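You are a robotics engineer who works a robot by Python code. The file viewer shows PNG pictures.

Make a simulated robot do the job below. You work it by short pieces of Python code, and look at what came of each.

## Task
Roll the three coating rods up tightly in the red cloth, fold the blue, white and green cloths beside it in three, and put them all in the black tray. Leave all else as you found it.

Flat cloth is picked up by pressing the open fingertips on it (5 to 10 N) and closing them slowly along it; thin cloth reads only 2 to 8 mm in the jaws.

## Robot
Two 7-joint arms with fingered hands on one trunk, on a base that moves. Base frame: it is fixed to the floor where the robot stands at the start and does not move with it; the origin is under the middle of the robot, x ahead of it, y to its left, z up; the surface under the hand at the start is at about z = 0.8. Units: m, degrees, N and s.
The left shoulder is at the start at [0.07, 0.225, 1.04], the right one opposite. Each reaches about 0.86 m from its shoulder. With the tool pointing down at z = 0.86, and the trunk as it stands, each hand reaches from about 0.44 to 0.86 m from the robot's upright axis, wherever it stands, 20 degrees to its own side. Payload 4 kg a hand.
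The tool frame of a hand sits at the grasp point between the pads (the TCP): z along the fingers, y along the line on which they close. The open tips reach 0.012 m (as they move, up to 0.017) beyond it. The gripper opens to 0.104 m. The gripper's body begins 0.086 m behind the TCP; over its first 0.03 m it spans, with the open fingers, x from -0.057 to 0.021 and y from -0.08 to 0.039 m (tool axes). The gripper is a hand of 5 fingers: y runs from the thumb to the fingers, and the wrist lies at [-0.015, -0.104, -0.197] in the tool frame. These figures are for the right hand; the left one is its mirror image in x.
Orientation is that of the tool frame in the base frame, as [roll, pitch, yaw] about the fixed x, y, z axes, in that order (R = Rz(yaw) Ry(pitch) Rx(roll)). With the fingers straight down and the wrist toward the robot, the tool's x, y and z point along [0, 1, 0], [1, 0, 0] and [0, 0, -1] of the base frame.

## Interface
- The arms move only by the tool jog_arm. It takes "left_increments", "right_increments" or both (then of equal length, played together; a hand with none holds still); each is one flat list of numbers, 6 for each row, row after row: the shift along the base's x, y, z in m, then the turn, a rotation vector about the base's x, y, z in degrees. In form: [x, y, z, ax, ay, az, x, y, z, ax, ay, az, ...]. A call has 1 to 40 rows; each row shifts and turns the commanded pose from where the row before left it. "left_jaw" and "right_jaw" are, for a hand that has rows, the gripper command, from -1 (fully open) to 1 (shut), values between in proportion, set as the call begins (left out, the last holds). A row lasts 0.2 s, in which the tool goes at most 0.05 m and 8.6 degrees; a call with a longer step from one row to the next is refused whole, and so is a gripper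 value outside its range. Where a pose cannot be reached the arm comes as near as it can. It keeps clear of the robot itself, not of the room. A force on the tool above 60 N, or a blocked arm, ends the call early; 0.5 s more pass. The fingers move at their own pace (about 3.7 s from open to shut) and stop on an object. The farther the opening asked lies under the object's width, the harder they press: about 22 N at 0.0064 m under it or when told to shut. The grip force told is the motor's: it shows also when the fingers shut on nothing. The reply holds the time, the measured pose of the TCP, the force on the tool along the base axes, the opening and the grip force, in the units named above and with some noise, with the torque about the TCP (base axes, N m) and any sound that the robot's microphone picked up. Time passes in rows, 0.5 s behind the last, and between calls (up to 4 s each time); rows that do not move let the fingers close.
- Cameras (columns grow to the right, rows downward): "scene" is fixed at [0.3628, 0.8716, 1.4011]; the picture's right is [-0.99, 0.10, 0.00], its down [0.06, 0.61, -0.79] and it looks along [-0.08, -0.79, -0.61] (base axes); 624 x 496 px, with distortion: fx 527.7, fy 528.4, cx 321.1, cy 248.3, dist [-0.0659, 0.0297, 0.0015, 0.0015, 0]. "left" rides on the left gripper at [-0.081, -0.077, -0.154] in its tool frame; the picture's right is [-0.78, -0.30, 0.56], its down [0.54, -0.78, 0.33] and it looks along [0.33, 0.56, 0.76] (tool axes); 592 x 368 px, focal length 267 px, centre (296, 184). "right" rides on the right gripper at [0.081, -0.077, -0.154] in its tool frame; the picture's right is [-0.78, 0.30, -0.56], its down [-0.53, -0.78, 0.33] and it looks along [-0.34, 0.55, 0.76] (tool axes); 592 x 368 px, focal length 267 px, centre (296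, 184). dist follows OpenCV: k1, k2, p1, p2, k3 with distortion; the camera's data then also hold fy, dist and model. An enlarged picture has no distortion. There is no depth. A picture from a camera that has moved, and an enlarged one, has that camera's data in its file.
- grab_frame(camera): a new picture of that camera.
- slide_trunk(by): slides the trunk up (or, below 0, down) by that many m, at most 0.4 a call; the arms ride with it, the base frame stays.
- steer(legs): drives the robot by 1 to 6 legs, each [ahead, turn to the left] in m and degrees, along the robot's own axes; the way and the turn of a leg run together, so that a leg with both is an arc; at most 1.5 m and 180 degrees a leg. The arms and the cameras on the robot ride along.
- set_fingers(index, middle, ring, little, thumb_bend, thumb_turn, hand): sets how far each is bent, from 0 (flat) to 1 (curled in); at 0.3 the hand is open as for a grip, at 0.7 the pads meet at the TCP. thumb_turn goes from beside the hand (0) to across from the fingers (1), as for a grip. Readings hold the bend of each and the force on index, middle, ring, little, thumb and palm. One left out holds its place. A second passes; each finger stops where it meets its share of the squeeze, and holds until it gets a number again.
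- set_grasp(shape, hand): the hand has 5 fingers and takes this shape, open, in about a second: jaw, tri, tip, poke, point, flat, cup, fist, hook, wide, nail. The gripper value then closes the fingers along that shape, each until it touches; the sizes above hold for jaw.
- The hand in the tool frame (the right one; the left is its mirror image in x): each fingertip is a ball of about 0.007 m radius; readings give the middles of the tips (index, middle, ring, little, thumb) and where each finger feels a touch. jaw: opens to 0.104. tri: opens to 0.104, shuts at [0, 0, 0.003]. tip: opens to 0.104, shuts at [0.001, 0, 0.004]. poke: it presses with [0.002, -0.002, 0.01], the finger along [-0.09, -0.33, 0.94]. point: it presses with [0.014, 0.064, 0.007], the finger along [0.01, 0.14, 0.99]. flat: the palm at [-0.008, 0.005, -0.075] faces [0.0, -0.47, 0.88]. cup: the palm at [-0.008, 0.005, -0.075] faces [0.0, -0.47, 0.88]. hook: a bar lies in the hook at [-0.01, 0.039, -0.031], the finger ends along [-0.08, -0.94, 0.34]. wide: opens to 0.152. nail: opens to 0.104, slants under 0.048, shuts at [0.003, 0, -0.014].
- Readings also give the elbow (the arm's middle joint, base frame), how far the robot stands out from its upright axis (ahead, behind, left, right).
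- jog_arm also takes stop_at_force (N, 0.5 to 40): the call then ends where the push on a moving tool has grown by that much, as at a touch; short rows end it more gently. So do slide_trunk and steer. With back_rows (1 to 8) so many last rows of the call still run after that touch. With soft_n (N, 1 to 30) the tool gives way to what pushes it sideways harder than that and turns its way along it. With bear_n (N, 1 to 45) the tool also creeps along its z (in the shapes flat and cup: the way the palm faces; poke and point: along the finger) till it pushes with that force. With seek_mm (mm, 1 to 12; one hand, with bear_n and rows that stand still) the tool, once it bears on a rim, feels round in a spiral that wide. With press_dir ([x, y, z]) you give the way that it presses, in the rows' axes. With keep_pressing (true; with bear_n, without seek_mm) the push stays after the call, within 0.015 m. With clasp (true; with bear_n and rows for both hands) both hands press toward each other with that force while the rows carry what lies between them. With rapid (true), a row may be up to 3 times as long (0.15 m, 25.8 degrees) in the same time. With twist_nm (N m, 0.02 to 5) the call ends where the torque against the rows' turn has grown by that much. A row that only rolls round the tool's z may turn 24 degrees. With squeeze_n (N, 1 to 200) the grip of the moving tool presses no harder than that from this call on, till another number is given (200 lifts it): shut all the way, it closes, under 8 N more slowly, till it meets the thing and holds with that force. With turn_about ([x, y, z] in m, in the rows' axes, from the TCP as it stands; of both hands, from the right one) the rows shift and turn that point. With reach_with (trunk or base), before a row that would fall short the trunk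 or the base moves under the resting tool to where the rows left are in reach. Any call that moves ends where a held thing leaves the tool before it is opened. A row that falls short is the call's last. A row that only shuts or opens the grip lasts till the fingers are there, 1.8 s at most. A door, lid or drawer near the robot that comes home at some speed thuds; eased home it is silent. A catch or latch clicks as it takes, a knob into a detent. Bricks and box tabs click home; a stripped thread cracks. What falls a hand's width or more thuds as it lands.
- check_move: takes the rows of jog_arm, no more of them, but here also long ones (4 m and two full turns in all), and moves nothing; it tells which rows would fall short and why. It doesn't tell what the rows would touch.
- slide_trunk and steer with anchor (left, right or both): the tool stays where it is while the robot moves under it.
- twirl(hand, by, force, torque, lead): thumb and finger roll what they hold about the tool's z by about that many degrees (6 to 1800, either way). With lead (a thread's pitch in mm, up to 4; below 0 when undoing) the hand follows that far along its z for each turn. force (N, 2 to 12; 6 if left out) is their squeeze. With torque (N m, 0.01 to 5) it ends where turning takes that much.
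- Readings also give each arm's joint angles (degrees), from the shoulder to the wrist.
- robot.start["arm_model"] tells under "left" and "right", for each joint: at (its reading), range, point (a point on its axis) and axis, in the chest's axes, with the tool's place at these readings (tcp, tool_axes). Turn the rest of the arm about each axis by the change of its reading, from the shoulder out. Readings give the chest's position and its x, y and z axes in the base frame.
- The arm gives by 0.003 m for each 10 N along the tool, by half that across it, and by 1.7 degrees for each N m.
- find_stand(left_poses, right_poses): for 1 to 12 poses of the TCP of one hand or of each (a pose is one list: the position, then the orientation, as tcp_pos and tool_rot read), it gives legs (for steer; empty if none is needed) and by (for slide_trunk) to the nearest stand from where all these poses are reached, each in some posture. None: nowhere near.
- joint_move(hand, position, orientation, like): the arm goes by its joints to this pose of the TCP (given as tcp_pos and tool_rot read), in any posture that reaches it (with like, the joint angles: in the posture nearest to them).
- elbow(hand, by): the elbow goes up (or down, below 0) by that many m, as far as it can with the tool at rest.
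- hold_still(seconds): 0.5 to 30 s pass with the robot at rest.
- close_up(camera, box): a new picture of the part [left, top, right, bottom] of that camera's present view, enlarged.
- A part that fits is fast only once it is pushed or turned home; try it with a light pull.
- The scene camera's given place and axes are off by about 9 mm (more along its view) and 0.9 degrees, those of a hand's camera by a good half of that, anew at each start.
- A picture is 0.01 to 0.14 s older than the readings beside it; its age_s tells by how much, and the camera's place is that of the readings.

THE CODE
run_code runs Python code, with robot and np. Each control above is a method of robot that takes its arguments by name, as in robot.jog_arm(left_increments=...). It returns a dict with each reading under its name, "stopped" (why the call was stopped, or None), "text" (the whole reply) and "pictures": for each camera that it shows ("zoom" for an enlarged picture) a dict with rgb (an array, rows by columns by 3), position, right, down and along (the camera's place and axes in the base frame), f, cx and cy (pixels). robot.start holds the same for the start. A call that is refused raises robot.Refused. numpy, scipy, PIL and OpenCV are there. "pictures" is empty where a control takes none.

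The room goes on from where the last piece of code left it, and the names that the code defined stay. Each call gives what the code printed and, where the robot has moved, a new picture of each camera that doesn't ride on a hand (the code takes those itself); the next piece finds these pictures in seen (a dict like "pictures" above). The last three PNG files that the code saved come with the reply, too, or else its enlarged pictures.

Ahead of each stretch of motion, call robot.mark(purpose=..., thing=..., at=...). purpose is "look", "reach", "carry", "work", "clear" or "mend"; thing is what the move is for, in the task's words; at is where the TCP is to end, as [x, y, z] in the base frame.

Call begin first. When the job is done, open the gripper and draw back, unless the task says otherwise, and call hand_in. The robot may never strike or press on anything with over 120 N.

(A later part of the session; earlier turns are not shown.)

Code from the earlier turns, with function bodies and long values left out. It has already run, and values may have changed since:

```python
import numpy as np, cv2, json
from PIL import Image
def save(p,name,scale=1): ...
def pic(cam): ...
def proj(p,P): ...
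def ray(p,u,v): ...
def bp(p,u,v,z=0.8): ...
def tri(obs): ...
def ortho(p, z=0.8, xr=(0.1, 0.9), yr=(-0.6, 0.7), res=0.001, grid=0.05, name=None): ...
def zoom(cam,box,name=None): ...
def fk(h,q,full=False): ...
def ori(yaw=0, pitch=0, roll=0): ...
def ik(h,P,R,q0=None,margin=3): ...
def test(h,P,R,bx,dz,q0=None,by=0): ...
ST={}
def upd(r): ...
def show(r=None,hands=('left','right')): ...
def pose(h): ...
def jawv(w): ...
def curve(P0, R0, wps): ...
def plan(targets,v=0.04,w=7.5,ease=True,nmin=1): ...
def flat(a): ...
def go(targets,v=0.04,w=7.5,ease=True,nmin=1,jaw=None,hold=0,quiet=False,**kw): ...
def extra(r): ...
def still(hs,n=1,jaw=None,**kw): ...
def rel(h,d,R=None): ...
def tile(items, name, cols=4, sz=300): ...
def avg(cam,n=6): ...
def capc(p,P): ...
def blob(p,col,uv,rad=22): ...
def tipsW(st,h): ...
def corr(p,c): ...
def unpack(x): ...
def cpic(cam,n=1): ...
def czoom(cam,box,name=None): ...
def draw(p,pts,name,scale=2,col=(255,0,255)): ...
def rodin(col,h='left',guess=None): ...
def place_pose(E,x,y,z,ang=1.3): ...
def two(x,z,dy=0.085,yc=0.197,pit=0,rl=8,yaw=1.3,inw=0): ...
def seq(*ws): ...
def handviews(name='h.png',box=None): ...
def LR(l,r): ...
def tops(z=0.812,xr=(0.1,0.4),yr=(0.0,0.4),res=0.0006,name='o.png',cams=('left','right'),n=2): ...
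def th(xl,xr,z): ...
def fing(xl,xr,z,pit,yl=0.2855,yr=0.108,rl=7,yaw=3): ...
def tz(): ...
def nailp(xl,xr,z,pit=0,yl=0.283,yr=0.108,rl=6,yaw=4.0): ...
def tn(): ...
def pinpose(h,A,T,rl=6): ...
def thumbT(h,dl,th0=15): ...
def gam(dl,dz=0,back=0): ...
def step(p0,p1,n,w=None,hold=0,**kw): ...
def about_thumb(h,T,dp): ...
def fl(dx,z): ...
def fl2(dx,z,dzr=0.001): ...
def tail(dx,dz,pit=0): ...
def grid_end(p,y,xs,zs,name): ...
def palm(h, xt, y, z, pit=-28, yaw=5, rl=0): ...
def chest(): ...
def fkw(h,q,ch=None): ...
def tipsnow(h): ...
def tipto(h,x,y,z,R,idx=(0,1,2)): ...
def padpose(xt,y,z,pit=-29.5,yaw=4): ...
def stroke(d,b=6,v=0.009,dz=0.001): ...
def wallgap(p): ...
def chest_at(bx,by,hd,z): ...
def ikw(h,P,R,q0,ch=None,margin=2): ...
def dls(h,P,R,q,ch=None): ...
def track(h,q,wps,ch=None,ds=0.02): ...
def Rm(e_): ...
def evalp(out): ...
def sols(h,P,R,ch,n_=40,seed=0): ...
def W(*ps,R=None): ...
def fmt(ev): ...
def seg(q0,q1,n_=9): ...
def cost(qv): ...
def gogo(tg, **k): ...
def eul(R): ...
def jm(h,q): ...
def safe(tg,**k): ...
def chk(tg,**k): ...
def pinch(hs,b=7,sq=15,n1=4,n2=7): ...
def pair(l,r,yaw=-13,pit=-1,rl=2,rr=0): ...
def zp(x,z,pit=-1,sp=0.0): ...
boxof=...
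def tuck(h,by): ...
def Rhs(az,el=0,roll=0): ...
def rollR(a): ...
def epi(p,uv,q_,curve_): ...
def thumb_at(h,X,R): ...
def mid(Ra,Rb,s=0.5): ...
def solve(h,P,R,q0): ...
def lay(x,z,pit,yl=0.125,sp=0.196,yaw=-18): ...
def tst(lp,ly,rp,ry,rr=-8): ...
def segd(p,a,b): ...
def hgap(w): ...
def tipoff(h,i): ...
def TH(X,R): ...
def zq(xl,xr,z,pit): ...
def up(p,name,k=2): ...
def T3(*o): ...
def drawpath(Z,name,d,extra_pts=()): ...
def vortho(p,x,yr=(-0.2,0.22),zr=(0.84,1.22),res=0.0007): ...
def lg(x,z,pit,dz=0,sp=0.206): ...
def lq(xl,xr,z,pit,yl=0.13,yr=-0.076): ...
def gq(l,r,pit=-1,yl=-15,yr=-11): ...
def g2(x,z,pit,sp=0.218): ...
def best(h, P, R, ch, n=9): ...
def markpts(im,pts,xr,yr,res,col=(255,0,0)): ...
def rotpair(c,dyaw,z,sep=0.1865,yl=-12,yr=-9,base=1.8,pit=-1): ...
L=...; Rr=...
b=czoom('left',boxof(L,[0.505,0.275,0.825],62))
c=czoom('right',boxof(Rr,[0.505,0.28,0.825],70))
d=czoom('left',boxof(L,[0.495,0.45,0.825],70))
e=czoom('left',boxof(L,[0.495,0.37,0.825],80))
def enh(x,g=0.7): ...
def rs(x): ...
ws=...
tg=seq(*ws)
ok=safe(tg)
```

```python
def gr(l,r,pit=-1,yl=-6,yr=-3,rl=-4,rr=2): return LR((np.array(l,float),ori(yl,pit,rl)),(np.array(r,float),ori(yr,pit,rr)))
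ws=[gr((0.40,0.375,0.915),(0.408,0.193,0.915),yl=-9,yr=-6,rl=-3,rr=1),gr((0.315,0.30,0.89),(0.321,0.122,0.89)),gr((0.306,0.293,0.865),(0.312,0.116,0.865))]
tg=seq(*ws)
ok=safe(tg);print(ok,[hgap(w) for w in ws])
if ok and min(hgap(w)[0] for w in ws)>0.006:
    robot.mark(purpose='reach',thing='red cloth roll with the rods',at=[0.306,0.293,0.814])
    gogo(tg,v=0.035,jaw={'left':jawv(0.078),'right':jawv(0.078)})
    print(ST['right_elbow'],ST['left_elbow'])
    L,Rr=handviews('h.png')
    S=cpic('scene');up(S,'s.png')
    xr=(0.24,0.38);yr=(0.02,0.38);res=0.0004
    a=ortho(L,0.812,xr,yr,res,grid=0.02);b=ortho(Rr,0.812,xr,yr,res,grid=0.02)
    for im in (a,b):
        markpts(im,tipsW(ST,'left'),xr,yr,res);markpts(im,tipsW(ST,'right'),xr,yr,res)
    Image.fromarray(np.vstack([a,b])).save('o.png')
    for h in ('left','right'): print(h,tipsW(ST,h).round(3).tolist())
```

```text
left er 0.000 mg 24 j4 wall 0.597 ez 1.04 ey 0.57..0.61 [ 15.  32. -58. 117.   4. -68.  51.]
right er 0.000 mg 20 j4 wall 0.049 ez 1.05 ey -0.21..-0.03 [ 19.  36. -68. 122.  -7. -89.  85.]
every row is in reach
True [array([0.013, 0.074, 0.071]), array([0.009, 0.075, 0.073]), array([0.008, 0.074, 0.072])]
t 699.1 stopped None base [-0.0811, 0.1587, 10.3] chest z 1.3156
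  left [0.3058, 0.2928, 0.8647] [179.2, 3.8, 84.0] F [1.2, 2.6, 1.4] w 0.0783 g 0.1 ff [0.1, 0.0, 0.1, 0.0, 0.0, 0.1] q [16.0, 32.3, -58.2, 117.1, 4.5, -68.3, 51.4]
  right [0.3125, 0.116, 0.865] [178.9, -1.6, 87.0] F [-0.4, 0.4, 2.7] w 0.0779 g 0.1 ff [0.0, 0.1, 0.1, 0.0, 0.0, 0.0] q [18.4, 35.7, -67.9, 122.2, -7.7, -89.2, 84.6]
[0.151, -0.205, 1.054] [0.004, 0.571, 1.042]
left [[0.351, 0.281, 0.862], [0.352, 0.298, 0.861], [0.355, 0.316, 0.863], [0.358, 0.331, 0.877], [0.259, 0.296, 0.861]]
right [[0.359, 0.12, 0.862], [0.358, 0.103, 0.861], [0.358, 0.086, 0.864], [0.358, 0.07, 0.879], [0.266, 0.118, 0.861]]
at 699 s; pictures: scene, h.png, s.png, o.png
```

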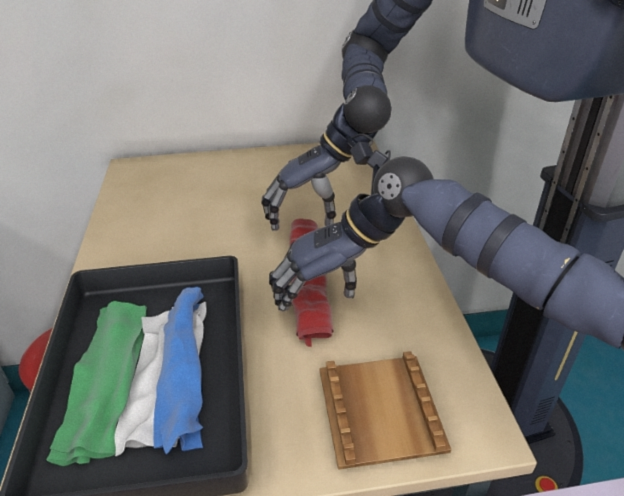

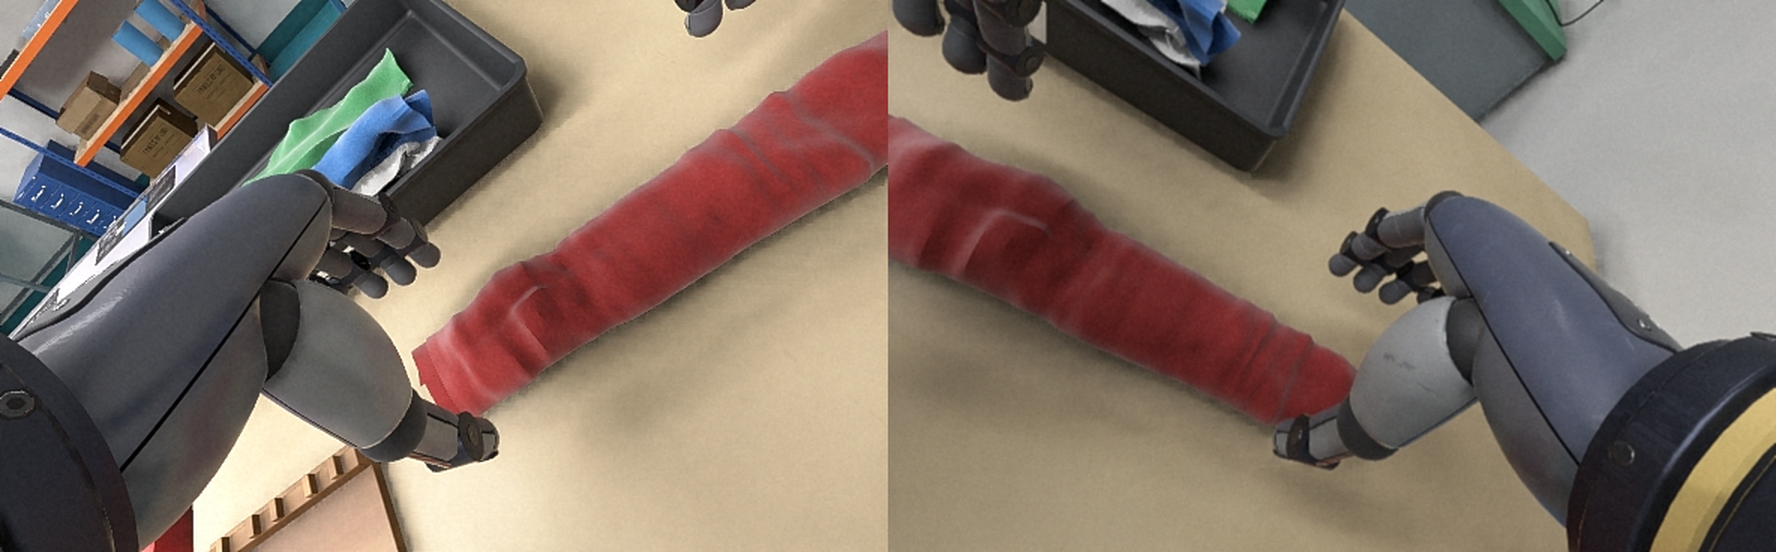

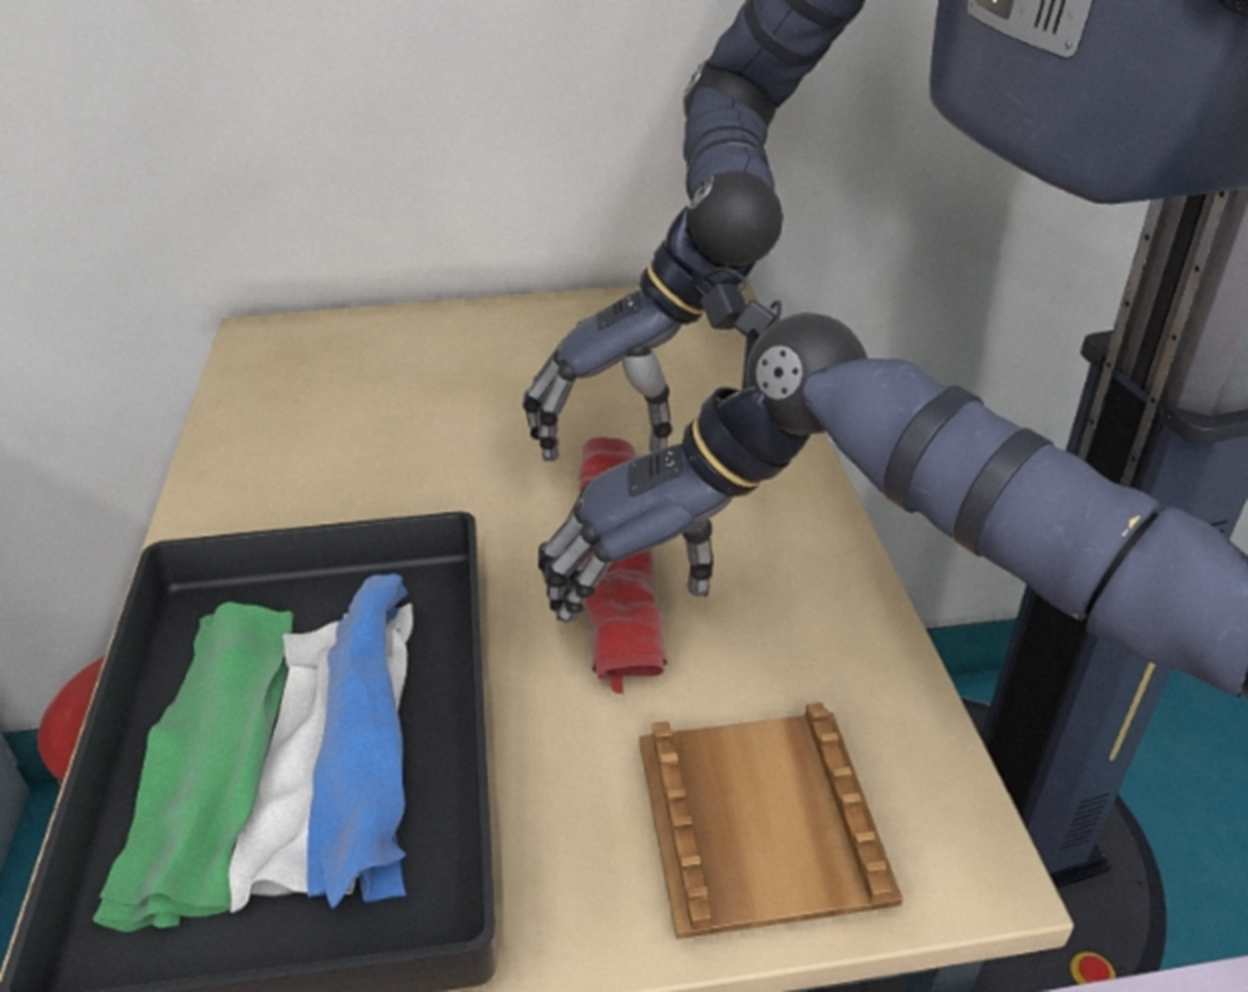

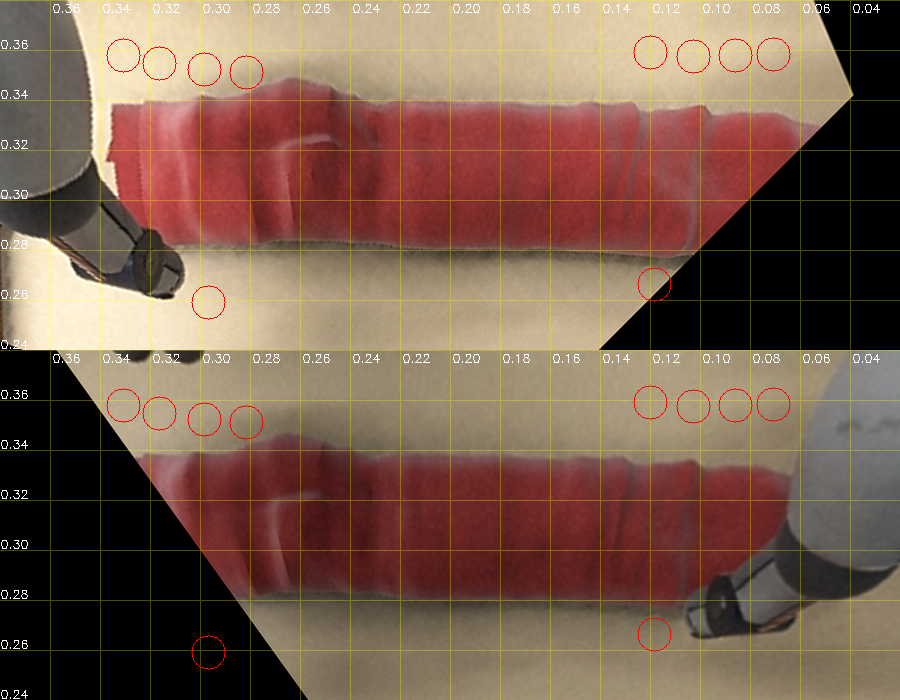

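```python
ws=[gr((0.311,0.293,0.84),(0.3075,0.116,0.84)),gr((0.311,0.293,0.8135),(0.3075,0.116,0.8135))]
tg=seq(*ws)
ok=safe(tg);print(ok,[hgap(w) for w in ws])
if ok:
    gogo(tg,v=0.018)
    still(['left','right'],9,jaw={'left':1,'right':1},squeeze_n=9)
    for h in ('left','right'): print(h,tipsW(ST,h).round(3).tolist())
    L,Rr=handviews('h.png')
    czoom('scene',[255,205,375,360],'z.png')
```

```text
left er 0.000 mg 29 j4 wall 0.596 ez 1.03 ey 0.56..0.57 [ 14.  31. -59. 108.   1. -59.  52.]
right er 0.000 mg 23 j4 wall 0.051 ez 1.05 ey -0.21..-0.20 [ 16.  35. -70. 114. -12. -81.  88.]
every row is in reach
True [array([0.005, 0.074, 0.073]), array([0.005, 0.074, 0.073])]
t 700.4 stopped None base [-0.0811, 0.1587, 10.3] chest z 1.3168
  left [0.3106, 0.2925, 0.8141] [179.1, 4.3, 84.0] F [1.2, 0.4, 0.6] w 0.0783 g 0.0 ff [0.0, 0.2, 0.0, 0.1, 0.1, 0.1] q [13.8, 30.6, -59.0, 107.9, 1.3, -59.1, 52.1]
  right [0.307, 0.1166, 0.8138] [179.4, -2.2, 86.9] F [0.0, -0.2, 1.1] w 0.0779 g 0.0 ff [0.0, 0.1, 0.1, 0.0, 0.0, 0.1] q [16.0, 34.9, -70.4, 114.0, -11.1, -81.3, 88.6]
t 705.1 stopped None base [-0.0811, 0.1587, 10.3] chest z 1.3168
  left [0.3105, 0.2928, 0.815] [179.0, 4.2, 83.9] F [0.7, 0.9, 3.1] w 0.0322 g 8.8 ff [0.1, 2.7, 0.0, 0.0, 0.4, 0.0] q [13.9, 30.6, -59.1, 108.0, 1.4, -59.2, 51.9]
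  right [0.3071, 0.1161, 0.814] [179.5, -2.1, 87.0] F [1.5, -1.3, 2.4] w 0.0277 g 9.3 ff [0.1, 0.1, 0.1, 0.0, 0.4, 0.0] q [16.1, 34.9, -70.4, 114.0, -11.0, -81.3, 88.5]
left [[0.328, 0.285, 0.811], [0.329, 0.302, 0.81], [0.326, 0.319, 0.814], [0.327, 0.335, 0.824], [0.273, 0.297, 0.811]]
right [[0.32, 0.122, 0.81], [0.32, 0.104, 0.808], [0.32, 0.087, 0.812], [0.311, 0.072, 0.825], [0.266, 0.118, 0.811]]
at 705 s; pictures: scene, h.png, z.png
```

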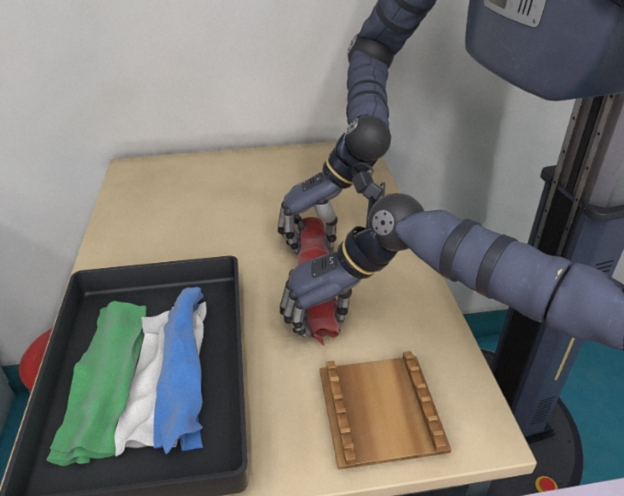

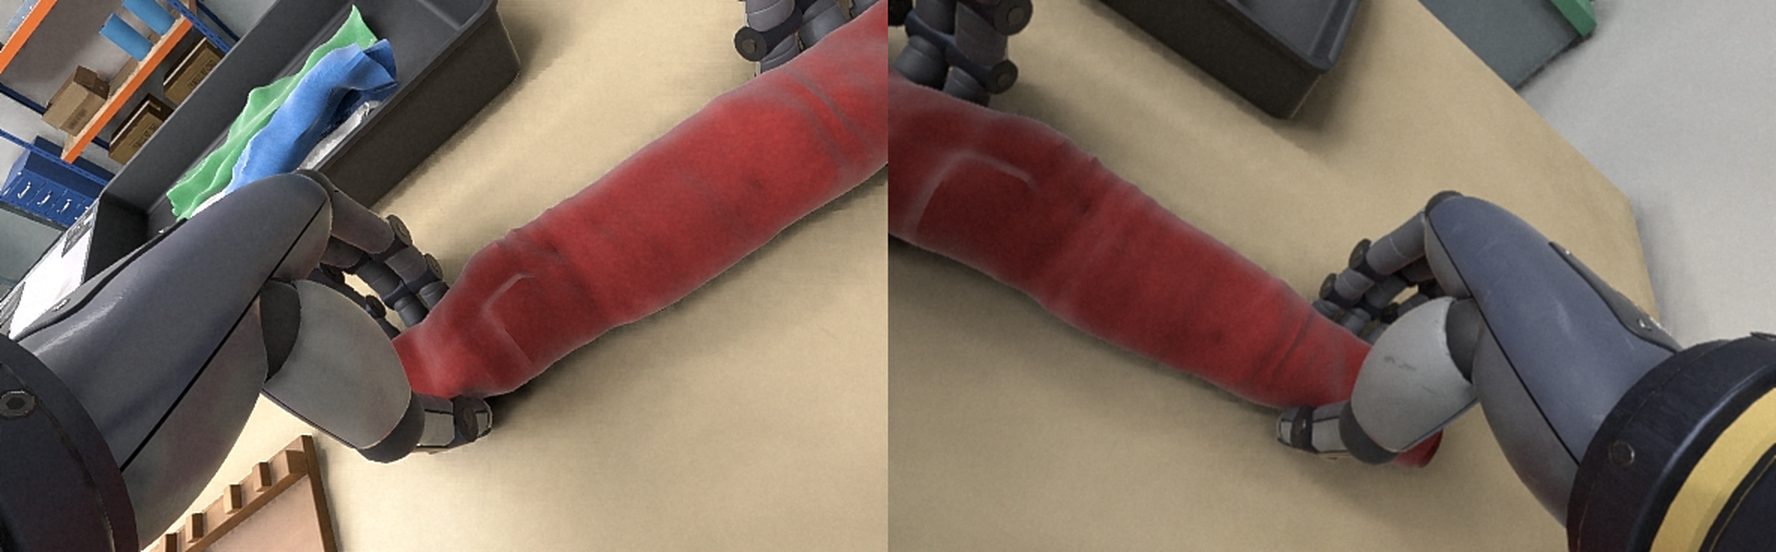

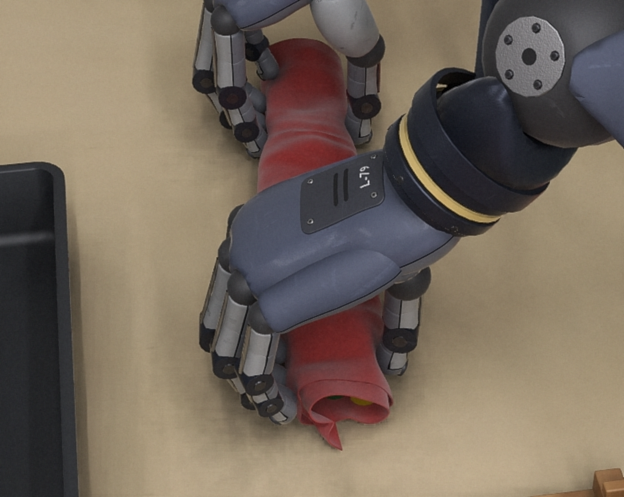

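```python
robot.mark(purpose='carry',thing='red cloth roll with the rods',at=[0.61,0.465,0.825])
w=gr((0.311,0.293,0.842),(0.3075,0.116,0.842))
r=go(seq(w),v=0.008)
for h in ('left','right'): print(h,tipsW(ST,h).round(3).tolist())
L,Rr=handviews('h.png')
czoom('scene',[255,205,375,360],'z.png')
czoom('scene',[285,295,355,351],'z2.png')
```

```text
t 706.6 stopped None base [-0.0811, 0.1587, 10.3] chest z 1.3168
  left [0.3113, 0.2928, 0.8409] [179.1, 4.3, 84.1] F [0.5, 1.8, -0.9] w 0.0074 g 8.4 ff [0.0, 0.0, 0.1, 0.0, 0.0, 0.0] q [14.8, 31.3, -58.1, 112.3, 3.4, -63.5, 51.1]
  right [0.3074, 0.1161, 0.8415] [179.0, -2.1, 87.0] F [-0.5, -0.5, -1.8] w 0.0022 g 8.8 ff [0.0, 0.0, 0.1, 0.1, 0.0, 0.0] q [16.7, 35.6, -69.1, 118.8, -9.9, -85.3, 86.6]
left [[0.314, 0.287, 0.838], [0.315, 0.303, 0.837], [0.326, 0.319, 0.839], [0.32, 0.335, 0.849], [0.298, 0.293, 0.84]]
right [[0.307, 0.121, 0.838], [0.305, 0.105, 0.838], [0.316, 0.089, 0.841], [0.306, 0.072, 0.852], [0.292, 0.117, 0.839]]
at 707 s; pictures: scene, h.png, z.png, z2.png
```

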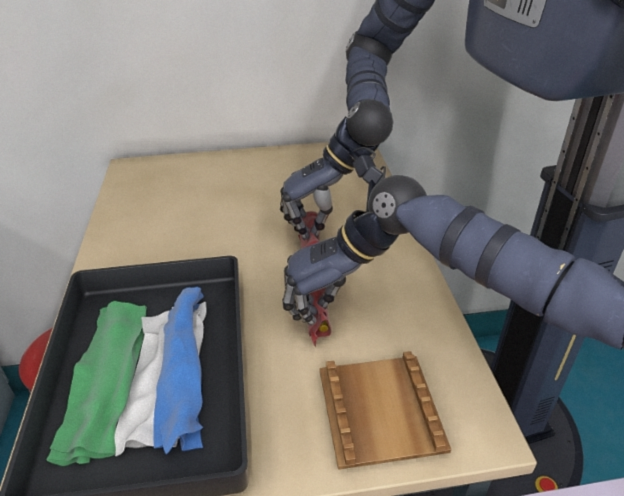

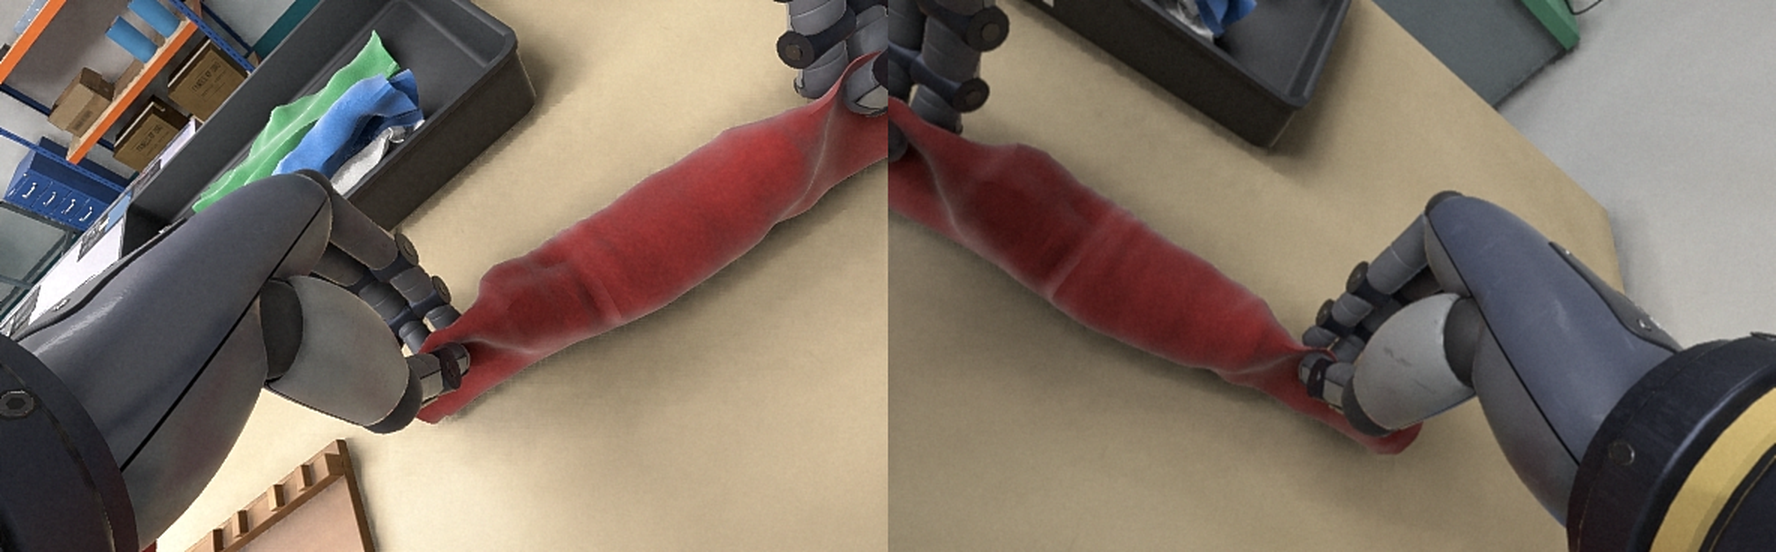

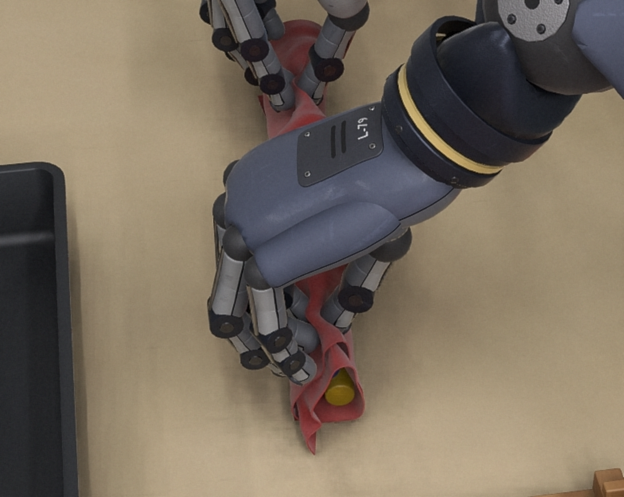

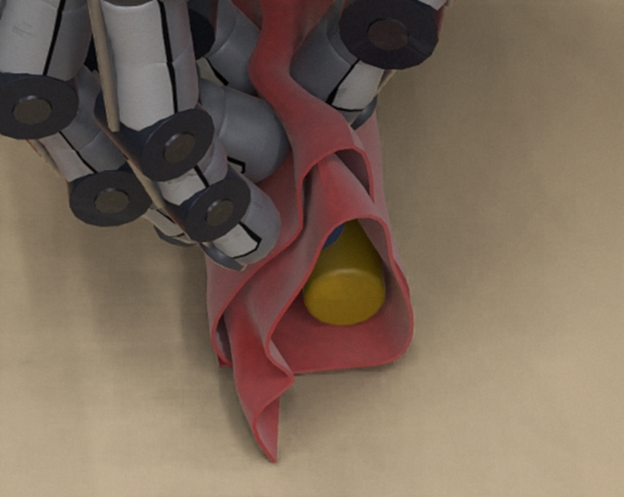

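```python
Z0=czoom('scene',[285,295,355,351]);L0,R0=L,Rr
w=gr((0.311,0.293,0.854),(0.3075,0.116,0.854))
r=go(seq(w),v=0.004,squeeze_n=18,jaw={'left':1,'right':1})
for h in ('left','right'): print(h,tipsW(ST,h).round(3).tolist())
L,Rr=handviews('h.png')
Z1=czoom('scene',[285,295,355,351])
Image.fromarray(np.hstack([Z0['rgb'],Z1['rgb']])).save('z2.png')
czoom('scene',[255,195,375,360],'z.png')
```

```text
t 708.4 stopped None base [-0.0811, 0.1587, 10.3] chest z 1.3155
  left [0.3109, 0.2934, 0.8528] [179.1, 3.7, 84.0] F [0.0, 1.8, -1.7] w 0.0 g 18.1 ff [0.1, 0.0, 0.1, 0.0, 0.0, 0.0] q [16.0, 31.9, -58.5, 114.6, 4.0, -66.1, 51.3]
  right [0.308, 0.1161, 0.854] [179.0, -2.1, 87.0] F [-0.4, -1.2, -4.9] w 0.0 g 18.1 ff [0.0, 0.1, 0.2, 0.1, 0.1, 0.0] q [17.9, 36.1, -69.2, 121.1, -8.7, -87.4, 86.3]
left [[0.311, 0.286, 0.849], [0.312, 0.306, 0.847], [0.322, 0.32, 0.853], [0.317, 0.335, 0.861], [0.299, 0.294, 0.851]]
right [[0.308, 0.121, 0.851], [0.304, 0.106, 0.85], [0.312, 0.088, 0.854], [0.307, 0.072, 0.865], [0.294, 0.117, 0.851]]
at 709 s; pictures: scene, h.png, z2.png, z.png
```

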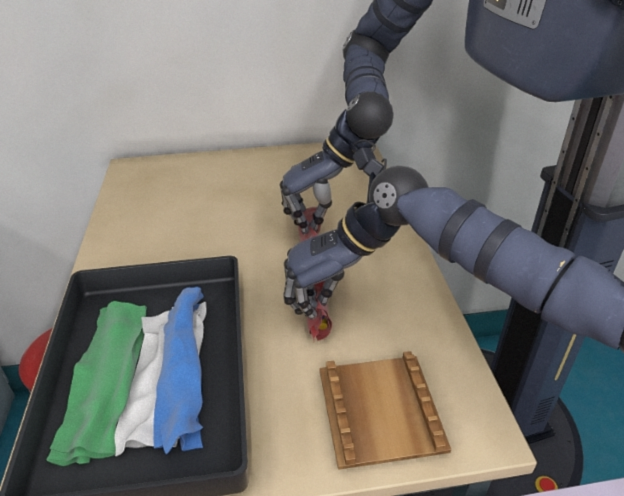

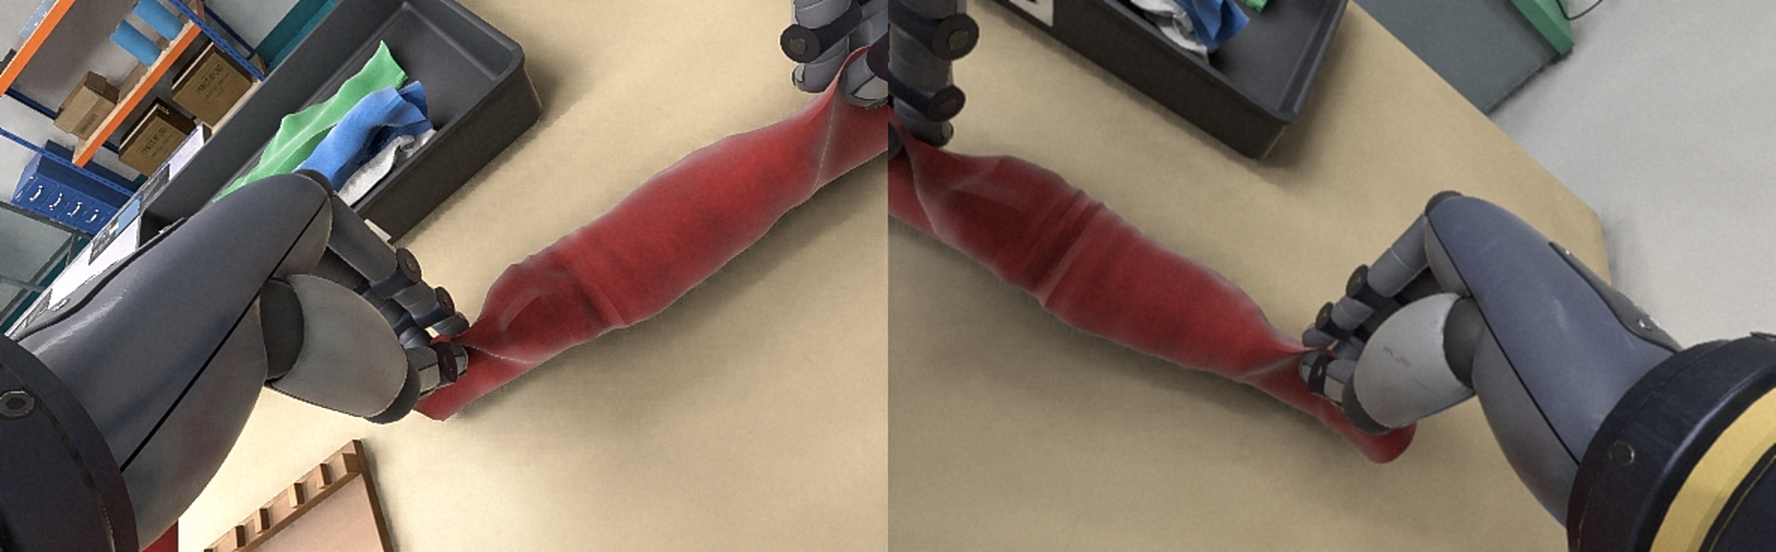

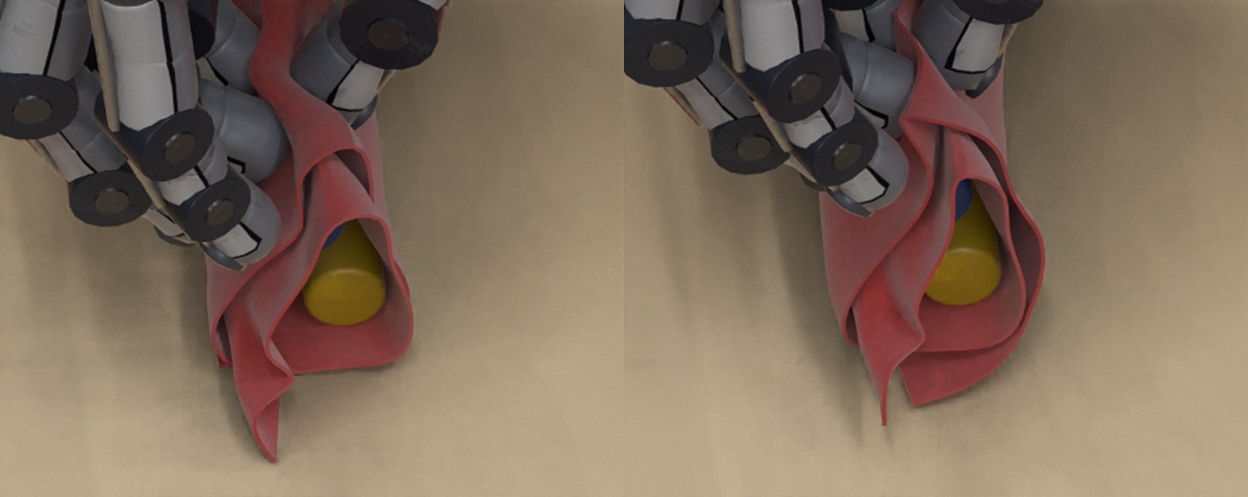

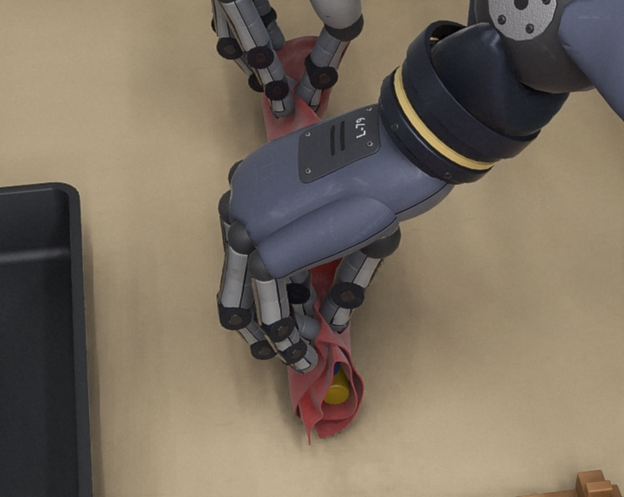

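```python
L1,R1=L,Rr
w=gr((0.311,0.293,0.864),(0.3075,0.116,0.864))
r=go(seq(w),v=0.004,hold=3)
for h in ('left','right'): print(h,tipsW(ST,h).round(3).tolist())
L,Rr=handviews('h.png')
Z2=czoom('scene',[285,295,355,351])
Image.fromarray(np.hstack([Z1['rgb'],Z2['rgb']])).save('z2.png')
Image.fromarray(np.vstack([np.hstack([L1['rgb'],R1['rgb']]),np.hstack([L['rgb'],Rr['rgb']])])).resize((1776,1104),Image.LANCZOS).save('h.png')
czoom('scene',[255,195,375,360],'z.png')
```

```text
t 710.2 stopped None base [-0.0811, 0.1587, 10.3] chest z 1.3156
  left [0.3113, 0.2929, 0.8639] [179.1, 3.8, 84.0] F [-0.5, 1.0, -1.6] w 0.0 g 18.5 ff [0.0, 0.0, 0.0, 0.1, 0.0, 0.0] q [16.6, 31.9, -58.1, 116.2, 4.8, -67.9, 51.1]
  right [0.3074, 0.1163, 0.8643] [179.0, -2.1, 87.0] F [0.2, -0.5, -3.9] w 0.0 g 17.4 ff [0.0, 0.0, 0.0, 0.1, 0.0, 0.0] q [18.2, 36.1, -68.7, 122.8, -8.1, -89.1, 85.5]
left [[0.312, 0.286, 0.861], [0.312, 0.305, 0.858], [0.322, 0.32, 0.864], [0.318, 0.335, 0.872], [0.299, 0.296, 0.86]]
right [[0.307, 0.121, 0.861], [0.303, 0.106, 0.861], [0.306, 0.09, 0.864], [0.306, 0.073, 0.875], [0.293, 0.117, 0.862]]
at 710 s; pictures: scene, z2.png, h.png, z.png
```

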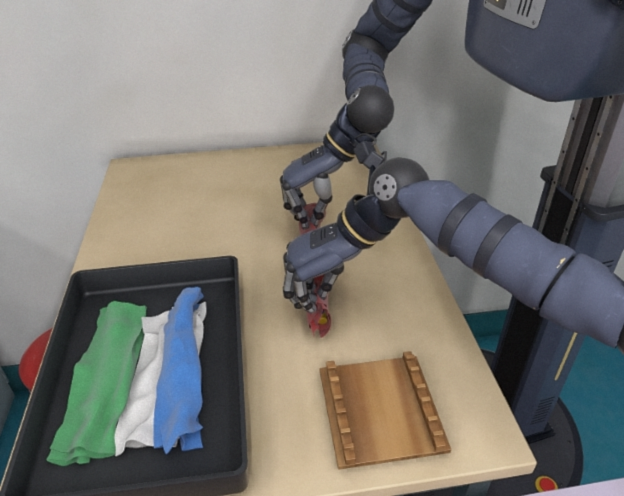

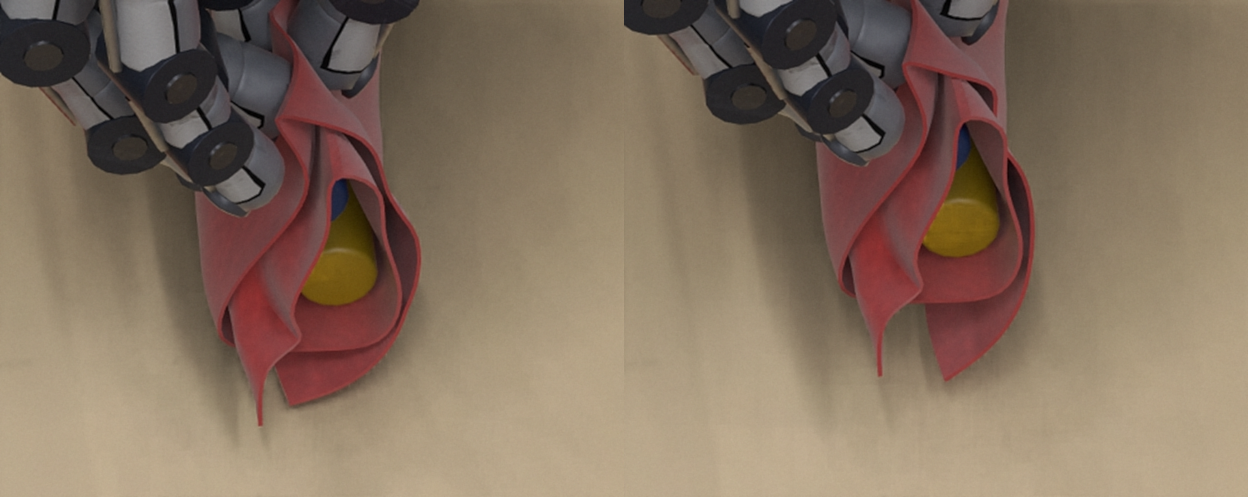

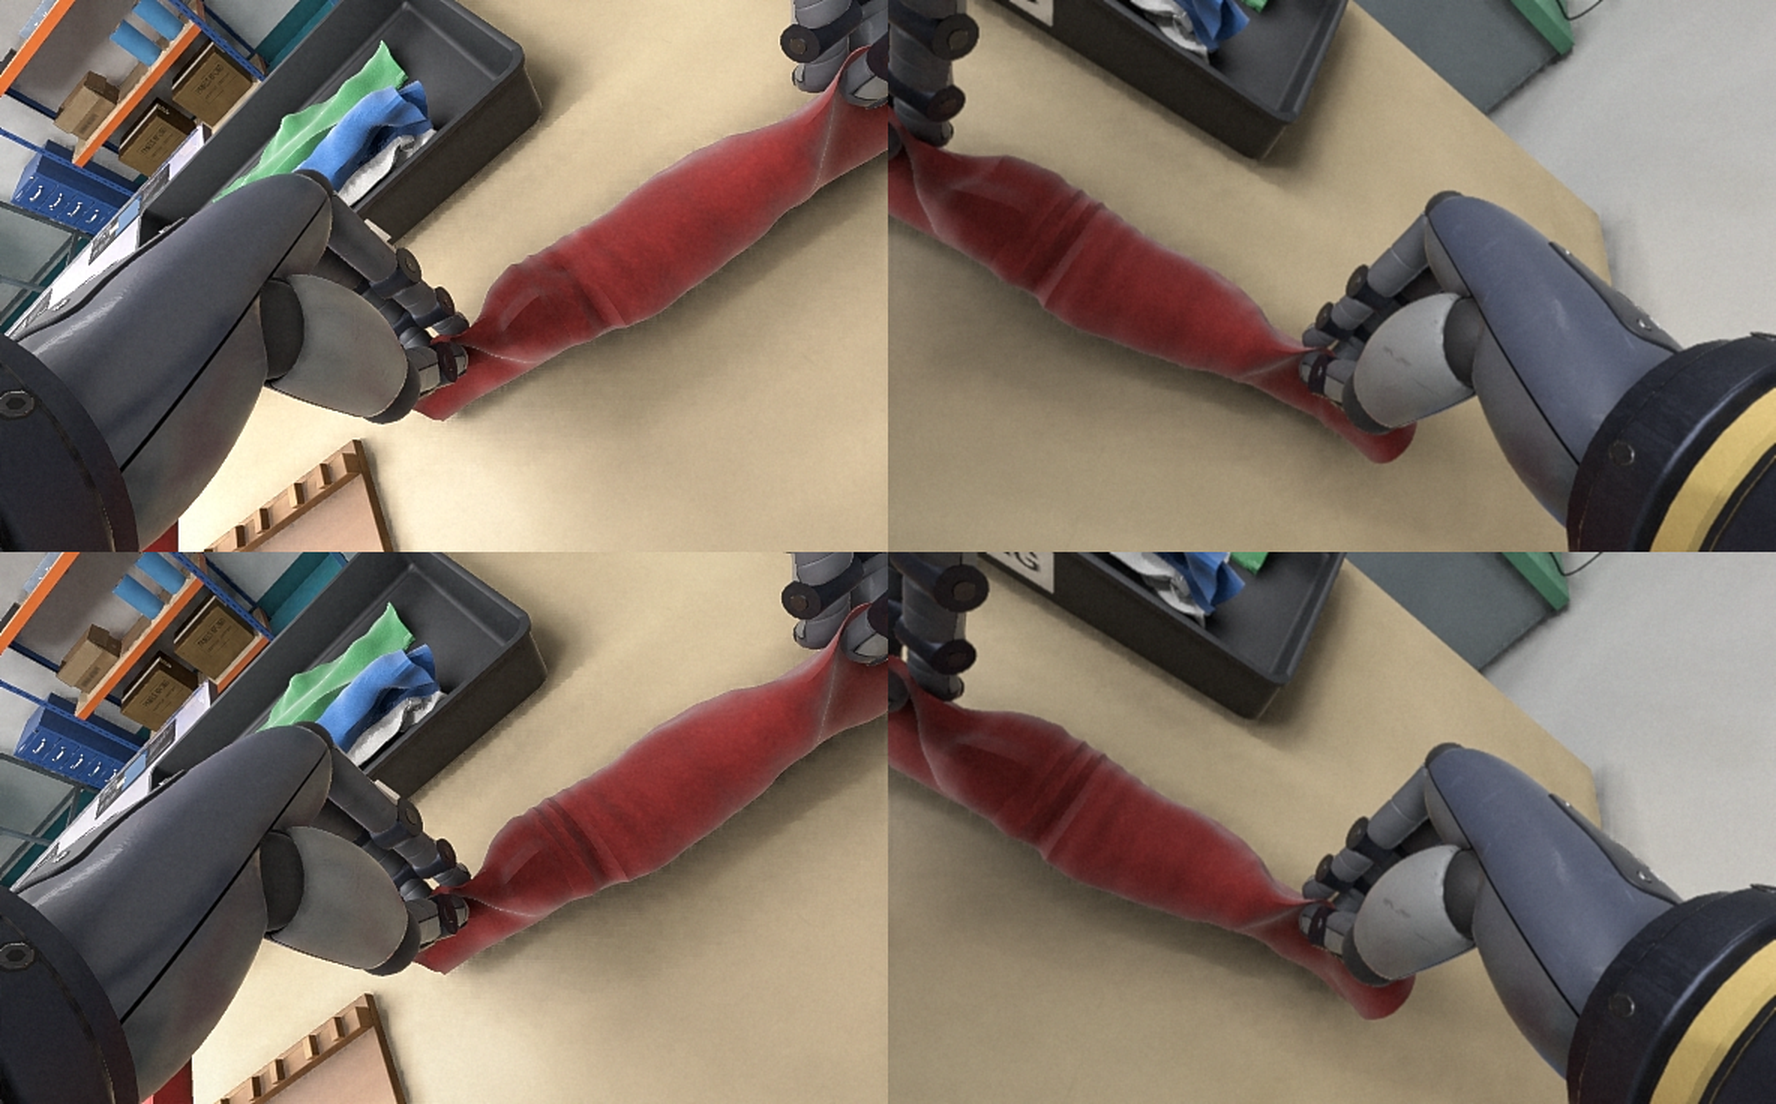

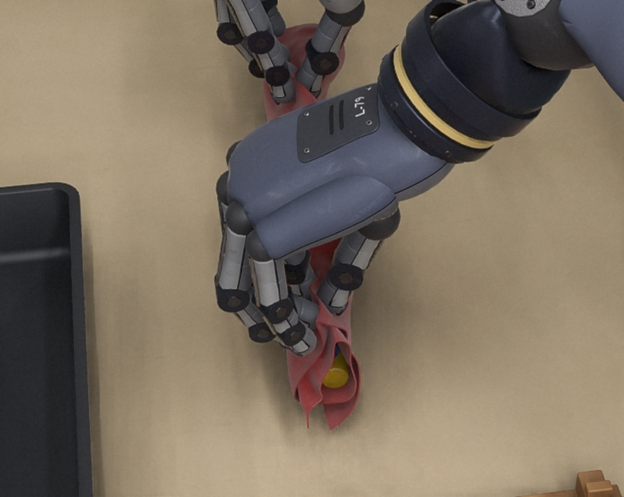

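```python
def rp(c,z,dyaw=0,pit=-1):
    a=np.radians(-1.2+dyaw);u=np.array([-np.sin(a),np.cos(a)]);sep=0.177
    l=np.array(c)+u*sep/2;r=np.array(c)-u*sep/2
    return gr((l[0],l[1],z),(r[0],r[1],z),pit,-6+dyaw,-3+dyaw)
print({h:v[0].round(4) for h,v in rp((0.3093,0.2045),0.864).items()})
ws=[rp((0.32,0.215),0.905),rp((0.365,0.255),0.94,0.5),rp((0.44,0.33),0.94,1)]
tg=seq(*ws)
ok=safe(tg);print(ok,[hgap(w) for w in ws])
ch=chest_at(-0.027,0.1685,10.3,1.316)
for c,z in (((0.625,0.375),0.94),((0.625,0.375),0.88),((0.605,0.375),0.83)):
    g=rp(c,z,2);print([best(h,g[h][0],g[h][1],ch) for h in g])
```

```text
{'left': array([0.3112, 0.293 , 0.864 ]), 'right': array([0.3074, 0.116 , 0.864 ])}
left er 0.000 mg 23 j4 wall 0.599 ez 1.05 ey 0.57..0.62 [ 34.  39. -47. 102.  34. -63.  33.]
right er 0.000 mg 16 j6 wall 0.053 ez 1.05 ey -0.20..-0.07 [ 39.  14. -62.  99.   5. -93.  73.]
every row is in reach
True [array([0.005, 0.074, 0.073]), array([0.005, 0.074, 0.073]), array([0.005, 0.074, 0.073])]
[(42, 2, 0.791, [43.0, 19.0, -31.0, 68.0, 34.0, -62.0, 6.0], [0.21, 0.54, 1.1]), (20, 2, 0.285, [44.0, -3.0, -42.0, 65.0, -2.0, -76.0, 53.0], [0.32, 0.03, 1.09])]
[(40, 2, 0.779, [41.0, 17.0, -32.0, 59.0, 34.0, -53.0, 4.0], [0.21, 0.53, 1.09]), (20, 2, 0.282, [44.0, -3.0, -49.0, 57.0, -0.0, -67.0, 59.0], [0.31, 0.03, 1.09])]
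[(40, 2, 0.776, [37.0, 17.0, -33.0, 57.0, 34.0, -46.0, 2.0], [0.19, 0.52, 1.07]), (21, 2, 0.277, [43.0, -2.0, -57.0, 53.0, 0.0, -62.0, 66.0], [0.31, 0.03, 1.08])]
at 710 s; pictures: scene
```

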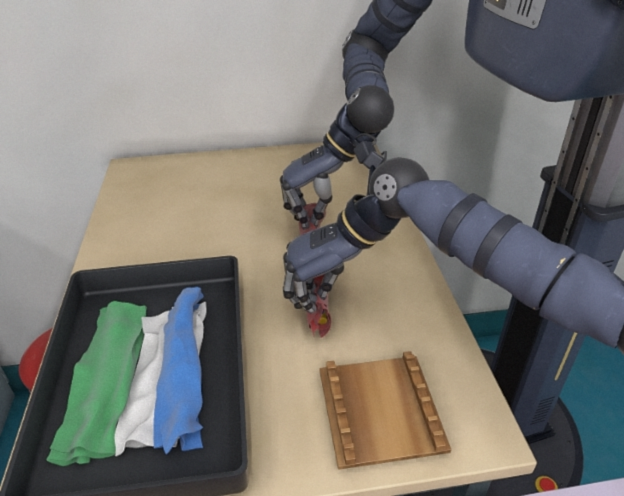

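```python
ws=[rp((0.32,0.215),0.905),rp((0.365,0.255),0.94,0.5),rp((0.44,0.33),0.94,2),rp((0.51,0.369),0.935,3)]
tg=seq(*ws)
ok=safe(tg)
if ok:
    r=go(tg,v=0.02)
    L,Rr=handviews('h.png')
    if not r['stopped'] and ST['left_grasp_force']>12 and ST['right_grasp_force']>12:
        r=upd(robot.steer(legs=[[0.055,0]]));show();extra(r)
    L,Rr=handviews('h.png')
    czoom('scene',[20,230,280,496],'z.png')
```

```text
left er 0.000 mg 23 j4 wall 0.599 ez 1.05 ey 0.57..0.61 [ 42.  34. -47.  84.  40. -58.  24.]
right er 0.000 mg 16 j6 wall 0.053 ez 1.05 ey -0.20..-0.02 [ 47.   6. -60.  78.   8. -82.  68.]
every row is in reach
t 714.1 stopped None base [-0.0811, 0.1587, 10.3] chest z 1.316
  left [0.5071, 0.4576, 0.9352] [178.8, 4.1, 87.2] F [1.1, 1.2, -1.5] w 0.0 g 17.7 ff [0.0, 0.1, 0.0, 0.0, 0.0, 0.0] q [41.3, 33.6, -46.4, 84.6, 39.2, -58.4, 24.3]
  right [0.5129, 0.2808, 0.9349] [178.8, -1.9, 90.1] F [-0.5, -1.2, -3.6] w 0.0 g 18.3 ff [0.0, 0.0, 0.0, 0.1, 0.0, 0.1] q [46.3, 5.9, -60.1, 78.7, 7.7, -82.0, 67.2]
t 716.0 stopped None base [-0.0315, 0.1711, 10.2] chest z 1.3159
  left [0.567, 0.4678, 0.9315] [179.1, 4.2, 87.2] F [0.3, 2.8, -1.8] w 0.0 g 18.3 ff [0.0, 0.1, 0.0, 0.1, 0.0, 0.0] q [41.3, 33.5, -46.4, 84.4, 39.2, -58.3, 24.2]
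  right [0.5721, 0.2908, 0.9314] [179.0, -1.8, 89.9] F [0.6, -0.1, -3.1] w 0.0 g 17.8 ff [0.0, 0.1, 0.0, 0.0, 0.0, 0.0] q [46.3, 5.9, -60.1, 78.5, 7.7, -81.9, 67.3]
at 717 s; pictures: scene, h.png, z.png
```

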